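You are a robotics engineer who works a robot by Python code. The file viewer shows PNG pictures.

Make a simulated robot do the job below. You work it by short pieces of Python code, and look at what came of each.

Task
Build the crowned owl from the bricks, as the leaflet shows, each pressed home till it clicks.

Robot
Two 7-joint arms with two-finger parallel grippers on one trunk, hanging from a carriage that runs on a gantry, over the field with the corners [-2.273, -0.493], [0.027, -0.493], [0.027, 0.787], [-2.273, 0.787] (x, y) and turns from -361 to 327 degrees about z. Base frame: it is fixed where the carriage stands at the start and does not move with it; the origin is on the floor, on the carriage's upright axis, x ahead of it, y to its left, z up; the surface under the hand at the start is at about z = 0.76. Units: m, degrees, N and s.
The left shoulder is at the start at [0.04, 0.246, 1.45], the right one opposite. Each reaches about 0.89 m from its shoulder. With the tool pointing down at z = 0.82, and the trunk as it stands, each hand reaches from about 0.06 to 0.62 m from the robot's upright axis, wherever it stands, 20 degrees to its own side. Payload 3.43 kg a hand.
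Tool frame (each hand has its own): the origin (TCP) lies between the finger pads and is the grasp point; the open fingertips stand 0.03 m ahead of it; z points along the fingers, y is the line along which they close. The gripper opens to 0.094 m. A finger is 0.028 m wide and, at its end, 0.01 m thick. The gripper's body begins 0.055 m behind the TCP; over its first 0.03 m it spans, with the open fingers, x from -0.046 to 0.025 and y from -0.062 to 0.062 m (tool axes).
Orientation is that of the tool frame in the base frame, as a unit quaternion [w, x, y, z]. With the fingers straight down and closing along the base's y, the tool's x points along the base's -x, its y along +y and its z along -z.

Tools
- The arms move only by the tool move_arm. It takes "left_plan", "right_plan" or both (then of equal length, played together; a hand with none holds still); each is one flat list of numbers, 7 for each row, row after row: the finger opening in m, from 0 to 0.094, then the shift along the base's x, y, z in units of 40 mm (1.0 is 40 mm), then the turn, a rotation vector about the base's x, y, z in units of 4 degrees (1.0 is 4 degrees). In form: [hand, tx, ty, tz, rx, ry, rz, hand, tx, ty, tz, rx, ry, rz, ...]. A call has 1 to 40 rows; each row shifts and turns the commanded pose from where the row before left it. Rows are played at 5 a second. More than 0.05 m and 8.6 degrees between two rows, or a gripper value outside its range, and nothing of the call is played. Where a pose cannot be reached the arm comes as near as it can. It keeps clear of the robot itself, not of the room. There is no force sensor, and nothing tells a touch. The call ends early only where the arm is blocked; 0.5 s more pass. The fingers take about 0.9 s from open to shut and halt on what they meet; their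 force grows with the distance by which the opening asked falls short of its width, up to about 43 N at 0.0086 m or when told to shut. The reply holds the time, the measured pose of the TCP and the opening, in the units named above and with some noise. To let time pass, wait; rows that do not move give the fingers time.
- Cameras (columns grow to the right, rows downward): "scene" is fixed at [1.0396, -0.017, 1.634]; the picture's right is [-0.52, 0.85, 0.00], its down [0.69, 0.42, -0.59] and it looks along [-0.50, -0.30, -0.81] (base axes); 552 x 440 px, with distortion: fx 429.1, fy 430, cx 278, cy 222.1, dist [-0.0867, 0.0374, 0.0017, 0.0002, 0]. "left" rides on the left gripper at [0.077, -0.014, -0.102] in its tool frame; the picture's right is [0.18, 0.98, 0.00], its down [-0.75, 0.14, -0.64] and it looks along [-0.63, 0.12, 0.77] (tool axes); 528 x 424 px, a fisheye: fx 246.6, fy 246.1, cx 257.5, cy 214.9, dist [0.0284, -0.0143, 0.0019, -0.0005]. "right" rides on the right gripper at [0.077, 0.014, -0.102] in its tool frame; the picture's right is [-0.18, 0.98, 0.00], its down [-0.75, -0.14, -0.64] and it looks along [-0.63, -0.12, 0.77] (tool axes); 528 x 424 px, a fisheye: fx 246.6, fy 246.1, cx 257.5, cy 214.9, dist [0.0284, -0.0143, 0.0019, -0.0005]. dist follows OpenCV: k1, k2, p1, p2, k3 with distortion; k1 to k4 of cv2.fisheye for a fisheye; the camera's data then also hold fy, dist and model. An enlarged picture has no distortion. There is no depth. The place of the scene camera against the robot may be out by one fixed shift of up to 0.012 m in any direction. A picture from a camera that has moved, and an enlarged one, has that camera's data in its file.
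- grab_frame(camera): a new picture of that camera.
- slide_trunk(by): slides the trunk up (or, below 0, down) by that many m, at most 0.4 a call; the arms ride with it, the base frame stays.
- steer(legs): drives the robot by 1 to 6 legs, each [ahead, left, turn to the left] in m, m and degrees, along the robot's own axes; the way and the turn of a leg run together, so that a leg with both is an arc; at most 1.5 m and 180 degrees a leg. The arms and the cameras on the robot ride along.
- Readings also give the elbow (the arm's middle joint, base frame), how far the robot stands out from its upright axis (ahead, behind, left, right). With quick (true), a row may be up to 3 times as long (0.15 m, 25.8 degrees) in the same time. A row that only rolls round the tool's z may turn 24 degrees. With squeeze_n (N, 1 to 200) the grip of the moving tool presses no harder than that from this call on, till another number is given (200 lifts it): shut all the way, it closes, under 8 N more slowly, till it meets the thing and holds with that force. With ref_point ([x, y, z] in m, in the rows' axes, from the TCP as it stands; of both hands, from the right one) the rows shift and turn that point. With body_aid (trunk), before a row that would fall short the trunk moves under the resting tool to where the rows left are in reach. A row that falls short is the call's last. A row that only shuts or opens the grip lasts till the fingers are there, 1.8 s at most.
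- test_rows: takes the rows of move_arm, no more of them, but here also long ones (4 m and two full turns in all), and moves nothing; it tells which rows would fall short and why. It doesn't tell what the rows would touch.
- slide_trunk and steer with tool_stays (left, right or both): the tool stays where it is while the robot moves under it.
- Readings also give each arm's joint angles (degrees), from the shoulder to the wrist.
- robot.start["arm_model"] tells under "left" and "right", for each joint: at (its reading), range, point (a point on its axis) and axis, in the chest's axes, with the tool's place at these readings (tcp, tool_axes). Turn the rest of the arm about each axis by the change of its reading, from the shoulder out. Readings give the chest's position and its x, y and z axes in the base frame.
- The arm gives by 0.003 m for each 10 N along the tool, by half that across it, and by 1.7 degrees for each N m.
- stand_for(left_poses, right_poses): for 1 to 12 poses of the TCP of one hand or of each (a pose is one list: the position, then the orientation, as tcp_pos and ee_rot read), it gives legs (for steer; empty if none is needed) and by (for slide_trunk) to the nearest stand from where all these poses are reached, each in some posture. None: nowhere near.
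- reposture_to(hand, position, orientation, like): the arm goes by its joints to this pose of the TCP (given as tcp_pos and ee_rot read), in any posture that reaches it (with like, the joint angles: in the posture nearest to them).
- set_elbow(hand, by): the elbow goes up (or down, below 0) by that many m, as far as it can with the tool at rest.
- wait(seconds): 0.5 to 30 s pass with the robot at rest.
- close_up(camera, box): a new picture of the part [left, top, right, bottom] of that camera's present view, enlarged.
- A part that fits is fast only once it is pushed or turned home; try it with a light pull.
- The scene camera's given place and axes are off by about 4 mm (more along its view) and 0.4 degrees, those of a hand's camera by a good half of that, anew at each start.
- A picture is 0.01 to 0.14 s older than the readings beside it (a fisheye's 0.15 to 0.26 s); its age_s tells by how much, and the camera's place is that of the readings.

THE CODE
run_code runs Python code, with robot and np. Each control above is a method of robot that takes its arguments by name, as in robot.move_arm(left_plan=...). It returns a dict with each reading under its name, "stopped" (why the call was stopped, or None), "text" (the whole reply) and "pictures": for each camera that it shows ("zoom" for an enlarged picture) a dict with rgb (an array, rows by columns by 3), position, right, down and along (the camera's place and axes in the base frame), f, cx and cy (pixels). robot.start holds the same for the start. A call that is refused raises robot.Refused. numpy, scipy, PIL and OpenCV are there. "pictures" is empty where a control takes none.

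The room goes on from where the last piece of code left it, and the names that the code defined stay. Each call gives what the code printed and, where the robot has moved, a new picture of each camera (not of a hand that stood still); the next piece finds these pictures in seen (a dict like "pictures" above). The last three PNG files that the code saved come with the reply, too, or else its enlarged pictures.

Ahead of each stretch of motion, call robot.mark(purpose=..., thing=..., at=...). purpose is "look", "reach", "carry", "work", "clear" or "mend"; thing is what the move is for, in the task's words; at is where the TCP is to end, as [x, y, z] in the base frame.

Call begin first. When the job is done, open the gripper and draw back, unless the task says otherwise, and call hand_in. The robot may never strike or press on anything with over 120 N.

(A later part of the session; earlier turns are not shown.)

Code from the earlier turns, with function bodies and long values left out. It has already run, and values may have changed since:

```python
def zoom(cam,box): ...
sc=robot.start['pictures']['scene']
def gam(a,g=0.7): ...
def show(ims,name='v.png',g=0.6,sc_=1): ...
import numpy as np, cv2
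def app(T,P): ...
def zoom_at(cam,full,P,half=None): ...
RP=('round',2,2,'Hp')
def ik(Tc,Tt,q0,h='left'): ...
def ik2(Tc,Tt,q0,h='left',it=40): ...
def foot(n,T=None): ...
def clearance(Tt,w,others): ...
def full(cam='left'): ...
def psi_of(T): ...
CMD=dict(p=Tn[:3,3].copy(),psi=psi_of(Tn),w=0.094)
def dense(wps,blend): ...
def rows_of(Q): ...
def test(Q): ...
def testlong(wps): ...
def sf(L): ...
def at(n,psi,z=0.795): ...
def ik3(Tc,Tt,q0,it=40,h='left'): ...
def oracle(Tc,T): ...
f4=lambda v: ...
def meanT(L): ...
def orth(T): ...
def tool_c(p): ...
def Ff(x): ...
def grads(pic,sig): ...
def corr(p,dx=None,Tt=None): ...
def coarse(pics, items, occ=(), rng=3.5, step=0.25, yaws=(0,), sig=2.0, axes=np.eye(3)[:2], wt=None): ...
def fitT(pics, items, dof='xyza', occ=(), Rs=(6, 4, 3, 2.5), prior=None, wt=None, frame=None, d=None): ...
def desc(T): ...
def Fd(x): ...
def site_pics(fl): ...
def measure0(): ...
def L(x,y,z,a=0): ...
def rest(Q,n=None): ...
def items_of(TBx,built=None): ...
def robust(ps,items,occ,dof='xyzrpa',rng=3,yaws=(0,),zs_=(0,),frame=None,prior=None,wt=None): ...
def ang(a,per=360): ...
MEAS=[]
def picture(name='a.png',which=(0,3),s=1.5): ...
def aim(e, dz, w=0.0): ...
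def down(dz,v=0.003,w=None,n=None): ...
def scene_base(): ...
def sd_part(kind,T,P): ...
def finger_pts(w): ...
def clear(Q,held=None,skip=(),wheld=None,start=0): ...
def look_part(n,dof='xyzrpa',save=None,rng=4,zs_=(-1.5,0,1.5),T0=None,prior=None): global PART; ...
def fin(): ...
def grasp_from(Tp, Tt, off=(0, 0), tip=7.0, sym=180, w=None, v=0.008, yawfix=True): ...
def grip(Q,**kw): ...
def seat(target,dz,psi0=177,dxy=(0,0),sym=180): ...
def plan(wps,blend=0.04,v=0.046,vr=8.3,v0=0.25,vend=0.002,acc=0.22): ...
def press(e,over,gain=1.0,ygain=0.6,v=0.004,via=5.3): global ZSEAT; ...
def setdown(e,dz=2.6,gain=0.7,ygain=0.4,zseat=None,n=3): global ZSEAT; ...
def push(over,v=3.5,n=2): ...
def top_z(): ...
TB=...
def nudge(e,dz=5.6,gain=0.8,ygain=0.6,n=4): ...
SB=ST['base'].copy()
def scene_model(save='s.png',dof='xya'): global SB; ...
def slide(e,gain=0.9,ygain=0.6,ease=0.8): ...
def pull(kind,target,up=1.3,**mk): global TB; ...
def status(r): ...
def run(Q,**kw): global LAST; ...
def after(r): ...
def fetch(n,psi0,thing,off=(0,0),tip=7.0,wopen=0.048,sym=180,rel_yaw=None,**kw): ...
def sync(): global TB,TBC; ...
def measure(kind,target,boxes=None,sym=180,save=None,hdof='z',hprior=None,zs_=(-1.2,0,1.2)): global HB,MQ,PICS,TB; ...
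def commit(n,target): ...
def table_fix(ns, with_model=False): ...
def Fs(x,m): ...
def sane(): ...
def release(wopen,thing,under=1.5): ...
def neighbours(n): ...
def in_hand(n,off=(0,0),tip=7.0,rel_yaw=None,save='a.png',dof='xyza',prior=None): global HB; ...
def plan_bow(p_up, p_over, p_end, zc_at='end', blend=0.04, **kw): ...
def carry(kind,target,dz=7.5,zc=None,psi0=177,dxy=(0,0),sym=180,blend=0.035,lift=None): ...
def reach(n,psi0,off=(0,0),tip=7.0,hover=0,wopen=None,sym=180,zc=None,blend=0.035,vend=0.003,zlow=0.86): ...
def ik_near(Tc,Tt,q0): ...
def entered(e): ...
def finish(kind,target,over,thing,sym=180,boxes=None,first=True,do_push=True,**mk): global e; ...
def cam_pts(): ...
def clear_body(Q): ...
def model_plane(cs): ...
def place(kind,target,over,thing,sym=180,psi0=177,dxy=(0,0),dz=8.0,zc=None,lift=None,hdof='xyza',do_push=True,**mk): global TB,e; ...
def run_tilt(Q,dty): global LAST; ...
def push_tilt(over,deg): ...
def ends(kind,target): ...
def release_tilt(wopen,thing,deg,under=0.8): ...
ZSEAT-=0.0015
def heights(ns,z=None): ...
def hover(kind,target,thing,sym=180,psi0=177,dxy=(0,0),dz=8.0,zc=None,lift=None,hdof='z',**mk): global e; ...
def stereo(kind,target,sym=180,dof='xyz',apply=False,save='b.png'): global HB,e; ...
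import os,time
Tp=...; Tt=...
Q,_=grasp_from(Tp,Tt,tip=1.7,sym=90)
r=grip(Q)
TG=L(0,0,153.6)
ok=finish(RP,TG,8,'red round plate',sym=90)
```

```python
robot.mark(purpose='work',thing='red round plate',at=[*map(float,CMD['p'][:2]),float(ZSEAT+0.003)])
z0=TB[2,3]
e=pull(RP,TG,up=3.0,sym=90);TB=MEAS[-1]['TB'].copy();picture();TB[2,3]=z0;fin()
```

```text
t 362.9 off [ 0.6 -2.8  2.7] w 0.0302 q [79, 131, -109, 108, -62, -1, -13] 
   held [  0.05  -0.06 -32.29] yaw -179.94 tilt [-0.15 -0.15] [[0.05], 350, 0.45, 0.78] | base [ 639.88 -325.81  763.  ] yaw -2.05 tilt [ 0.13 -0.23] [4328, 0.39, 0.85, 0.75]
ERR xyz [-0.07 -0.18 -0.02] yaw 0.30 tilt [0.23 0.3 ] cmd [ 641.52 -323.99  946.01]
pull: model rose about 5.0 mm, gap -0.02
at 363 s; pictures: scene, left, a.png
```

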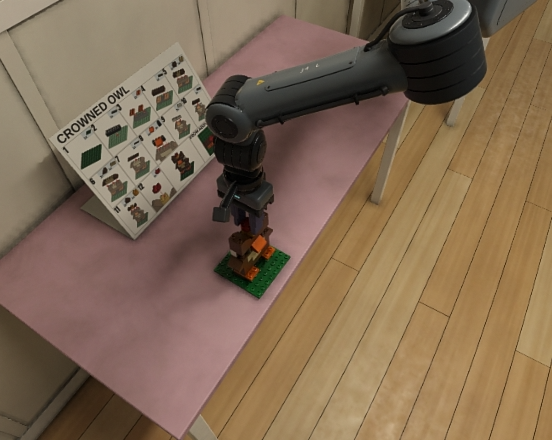

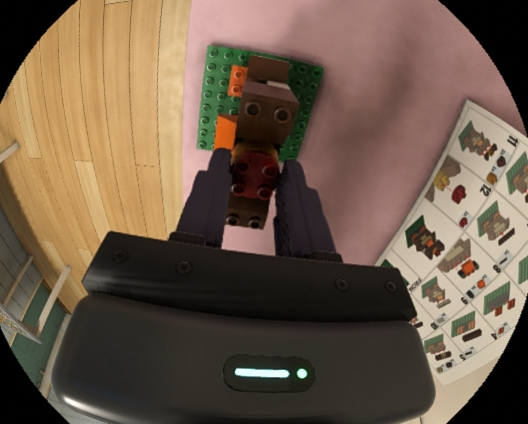

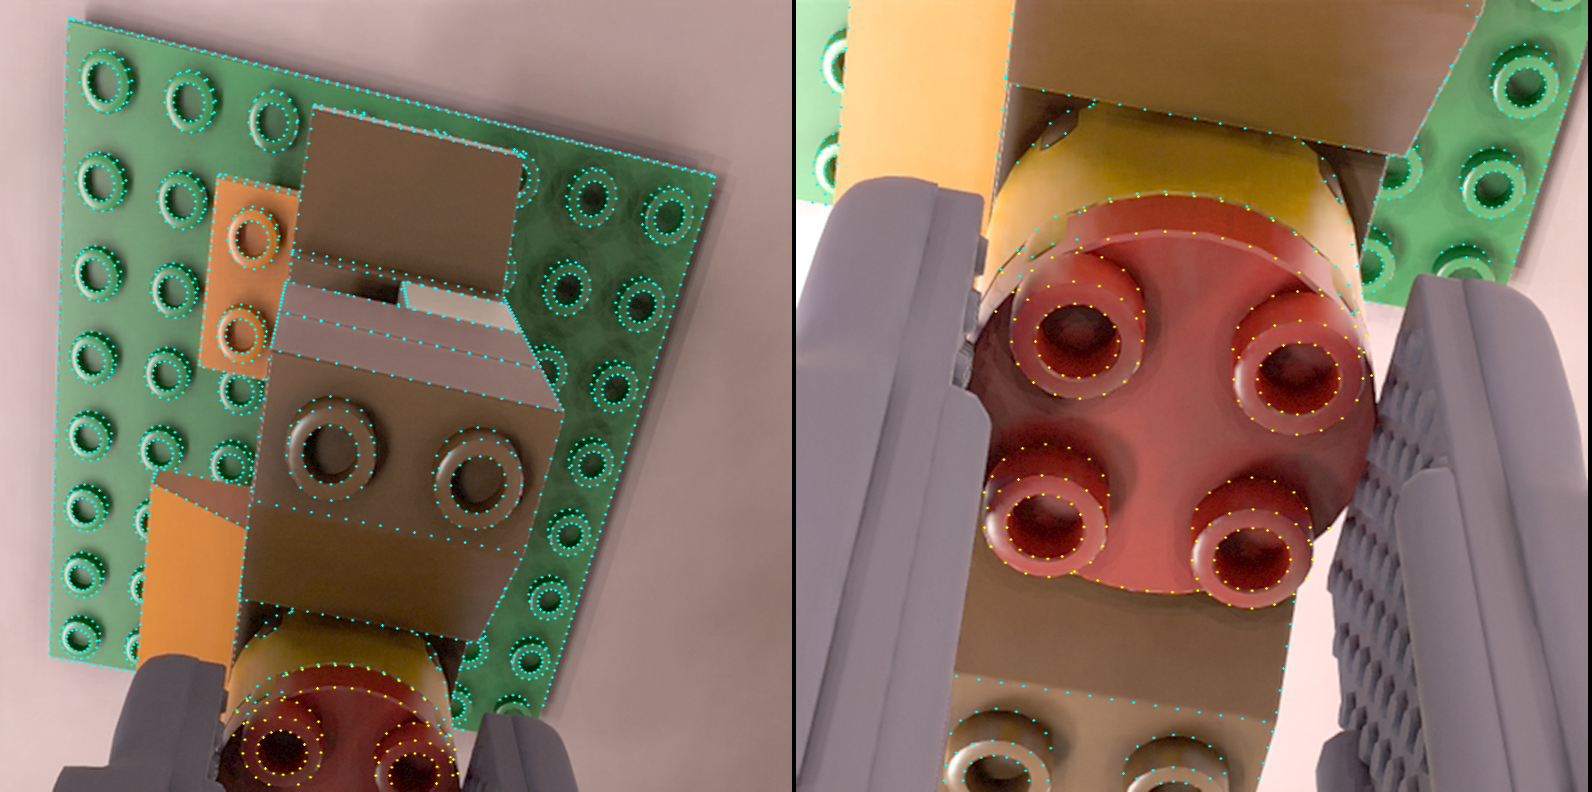

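```python
commit('red',TG);release(0.05,'red round plate',under=2.5)
Q=plan([np.r_[CMD['p'][:2],1.01,CMD['psi'],0.06],[0.57,-0.33,1.06,CMD['psi'],0.08]],blend=0.035)
clear(Q,start=1.5)
robot.mark(purpose='clear',thing='crowned owl',at=Q[-1,:3].tolist())
if 'every row' in test(Q):
    r=run(Q);after(r);scene_model(save='a.png');heights(None)
fin()
```

```text
t 364.0 off [ 1.1 -2.   2.6] w 0.0504 q [80, 131, -110, 108, -62, -2, -13] 
clear [(21.2, 'f', 'red', 1.5), (26.7, 'f', 'yel', 1.5), (33.1, 'f', 'sl3', 1.5), (33.9, 'f', 'sl4', 1.5), (44.7, 'f', 'brB', 1.5)]
8 rows: every row is in reach
t 366.2 off [-0.5 -2.9  1.6] w 0.0827 q [65, 140, -85, 129, -69, 8, 4] 
scene: base moved [-4.44 -0.01  0.  ] yaw 0.92 -> [ 639.9 -325.   759.7] {'n': 3315, 'med': 0.36, 'inl': 0.76}
base dz [-0.01] 1822 0.25
blk dz [1.35] 62 0.38
or1 dz [-0.2] 138 0.34
or2 dz [-0.13] 232 0.28
brA dz [0.29] 99 0.46
t22 dz [-0.79] 36 0.21
b22a dz [0.37] 51 0.64
b22b dz [-0.66] 36 0.45
t24 dz [0.53] 58 0.22
sl1 dz [-0.49] 120 0.39
sl2 dz [-0.32] 73 0.48
p26 dz [0.1] 206 0.48
osl dz [0.12] 120 0.12
r1a -
r1b -
w2 -
w1 dz [0.1] 52 0.19
brB dz [0.88] 198 0.49
yel dz [0.65] 60 0.35
sl3 dz [-0.12] 369 0.28
sl4 dz [0.1] 184 0.47
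red dz [0.08] 376 0.24
at 366 s; pictures: scene, left
```

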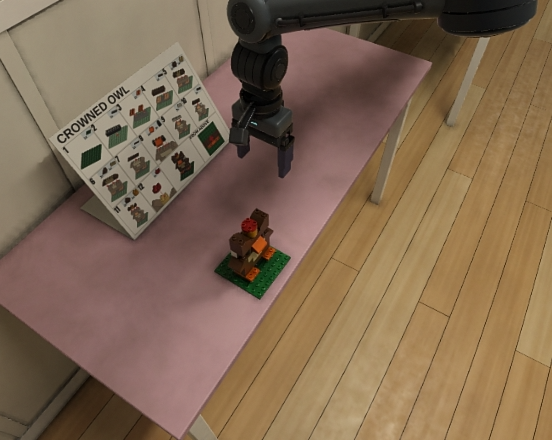

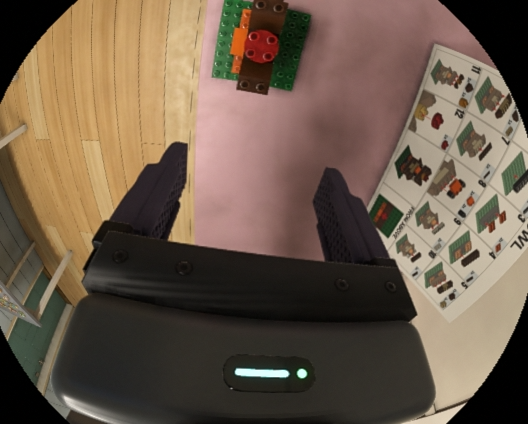

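```python
z1=zoom('scene',[200,200,310,302]);z1b=zoom_at('scene',sc,app(SB,[0,0,0.115]));z1c=zoom_at('scene',sc,app(SB,[0,0,0.04]))
z2=zoom('scene',[160,140,204,184]);z3=zoom('scene',[188,112,232,156]);z4=zoom('left',[205,0,315,110])
up=lambda z,s=2,g=0.6:cv2.resize(gam(z['rgb'],g),None,fx=s,fy=s,interpolation=cv2.INTER_CUBIC)
show([up(z1),up(z2)],'final1.png',g=1);show([up(z1b,2,0.5),up(z1c,2,0.5)],'final2.png',g=1);show([up(z4,1.6),up(z3)],'final3.png',g=1)
time.sleep(1.5)
```

```text
at 366 s; pictures: final3.png
```

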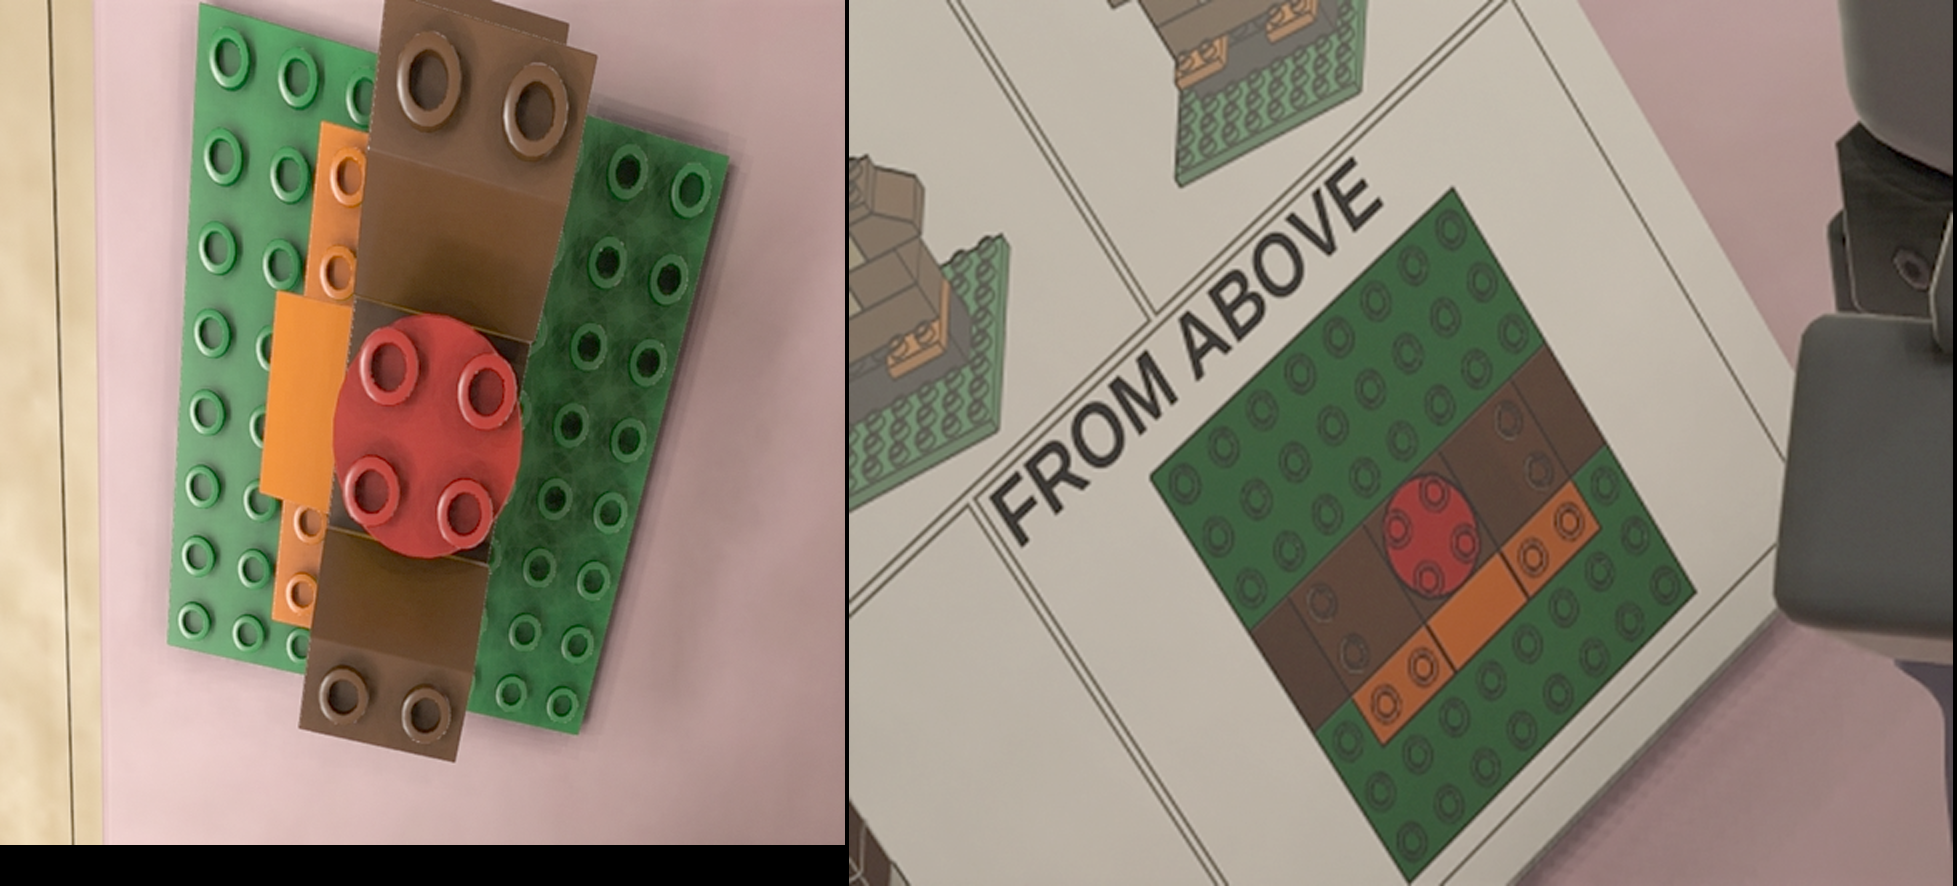

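View /workdir/runs/start0/final1.png

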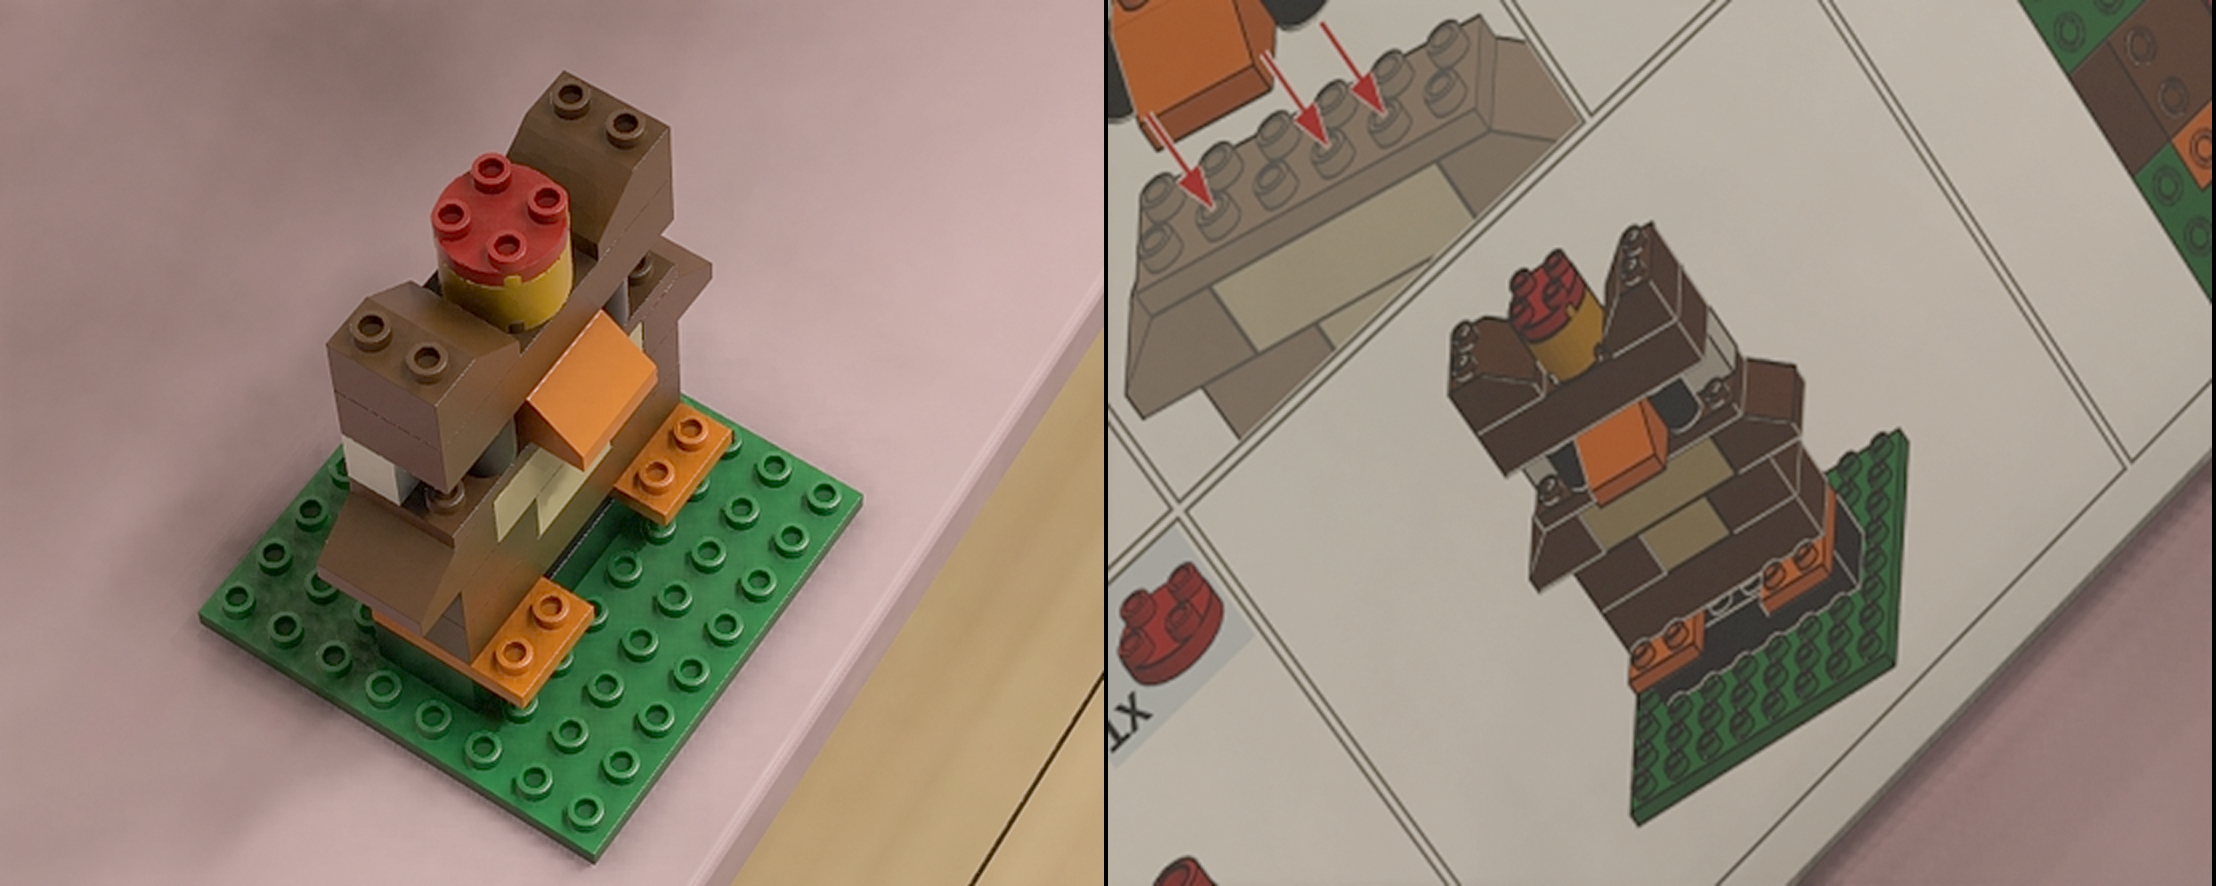

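View /workdir/runs/start0/final2.png

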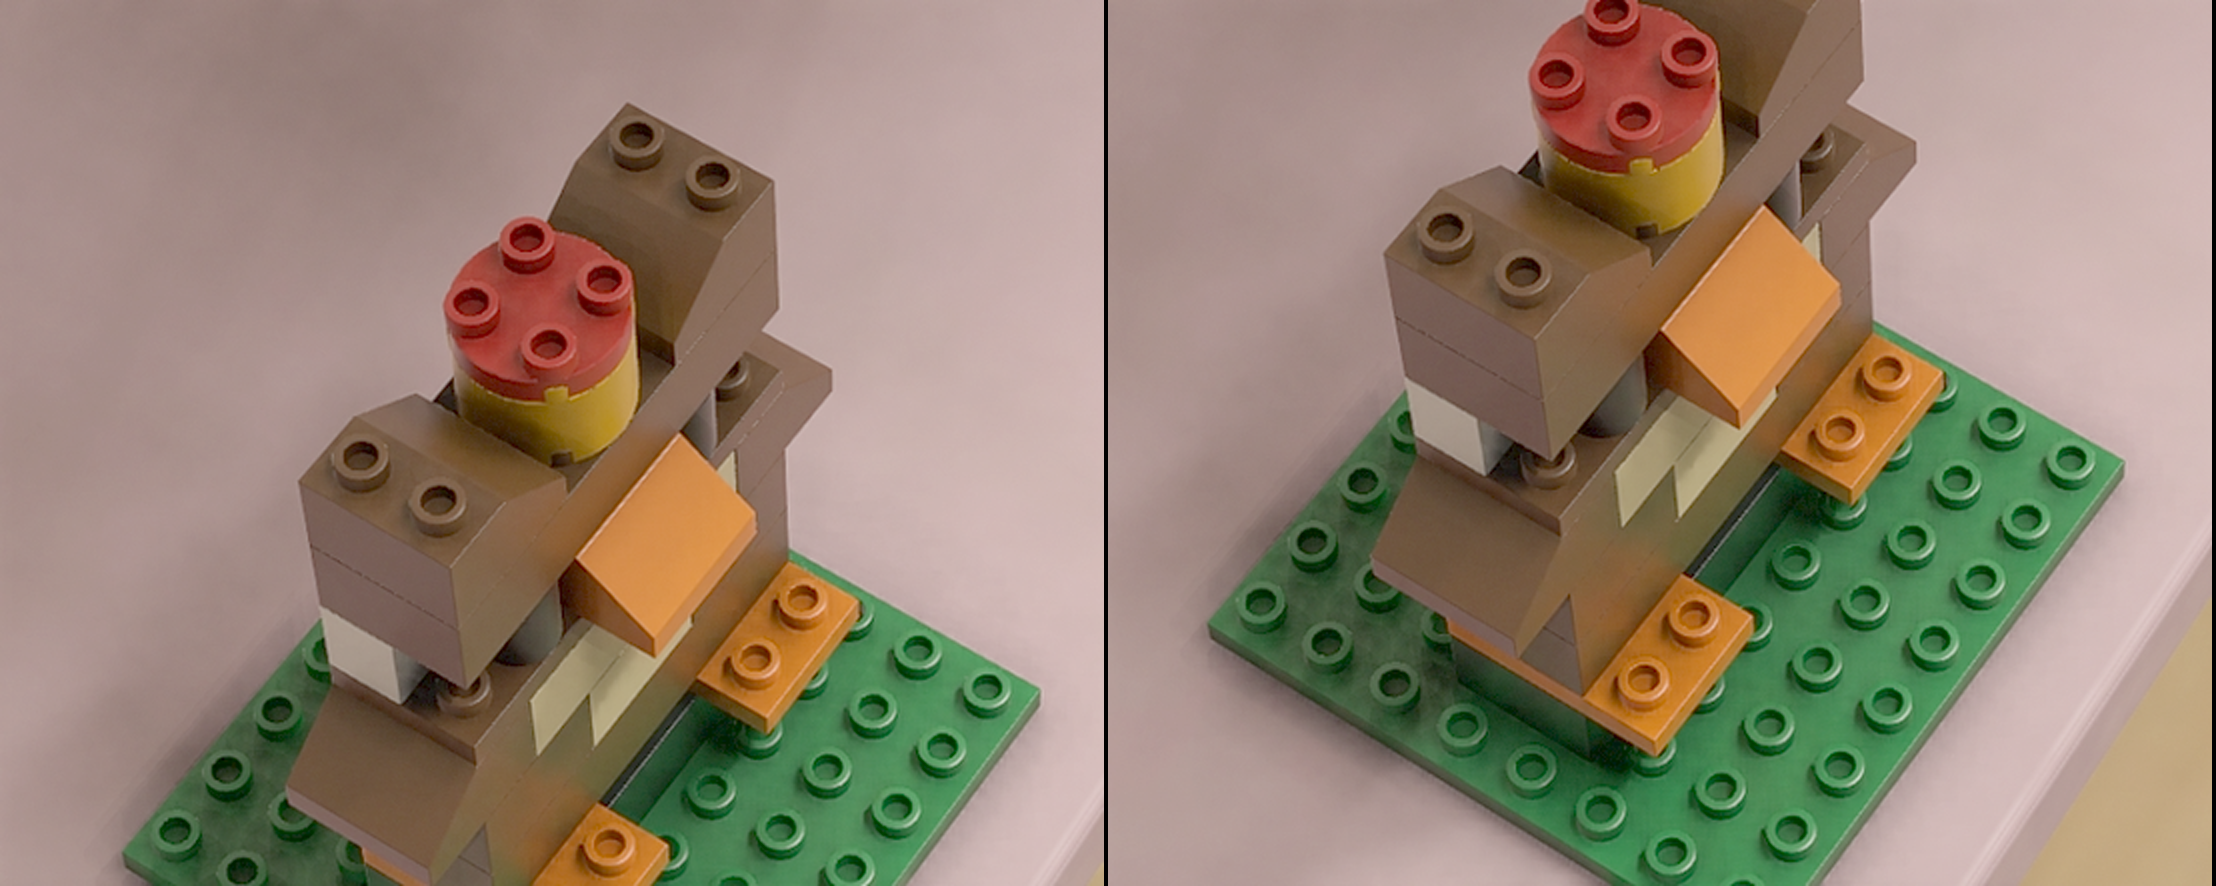

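Request:
hand_in()

```text
Handed in.
```

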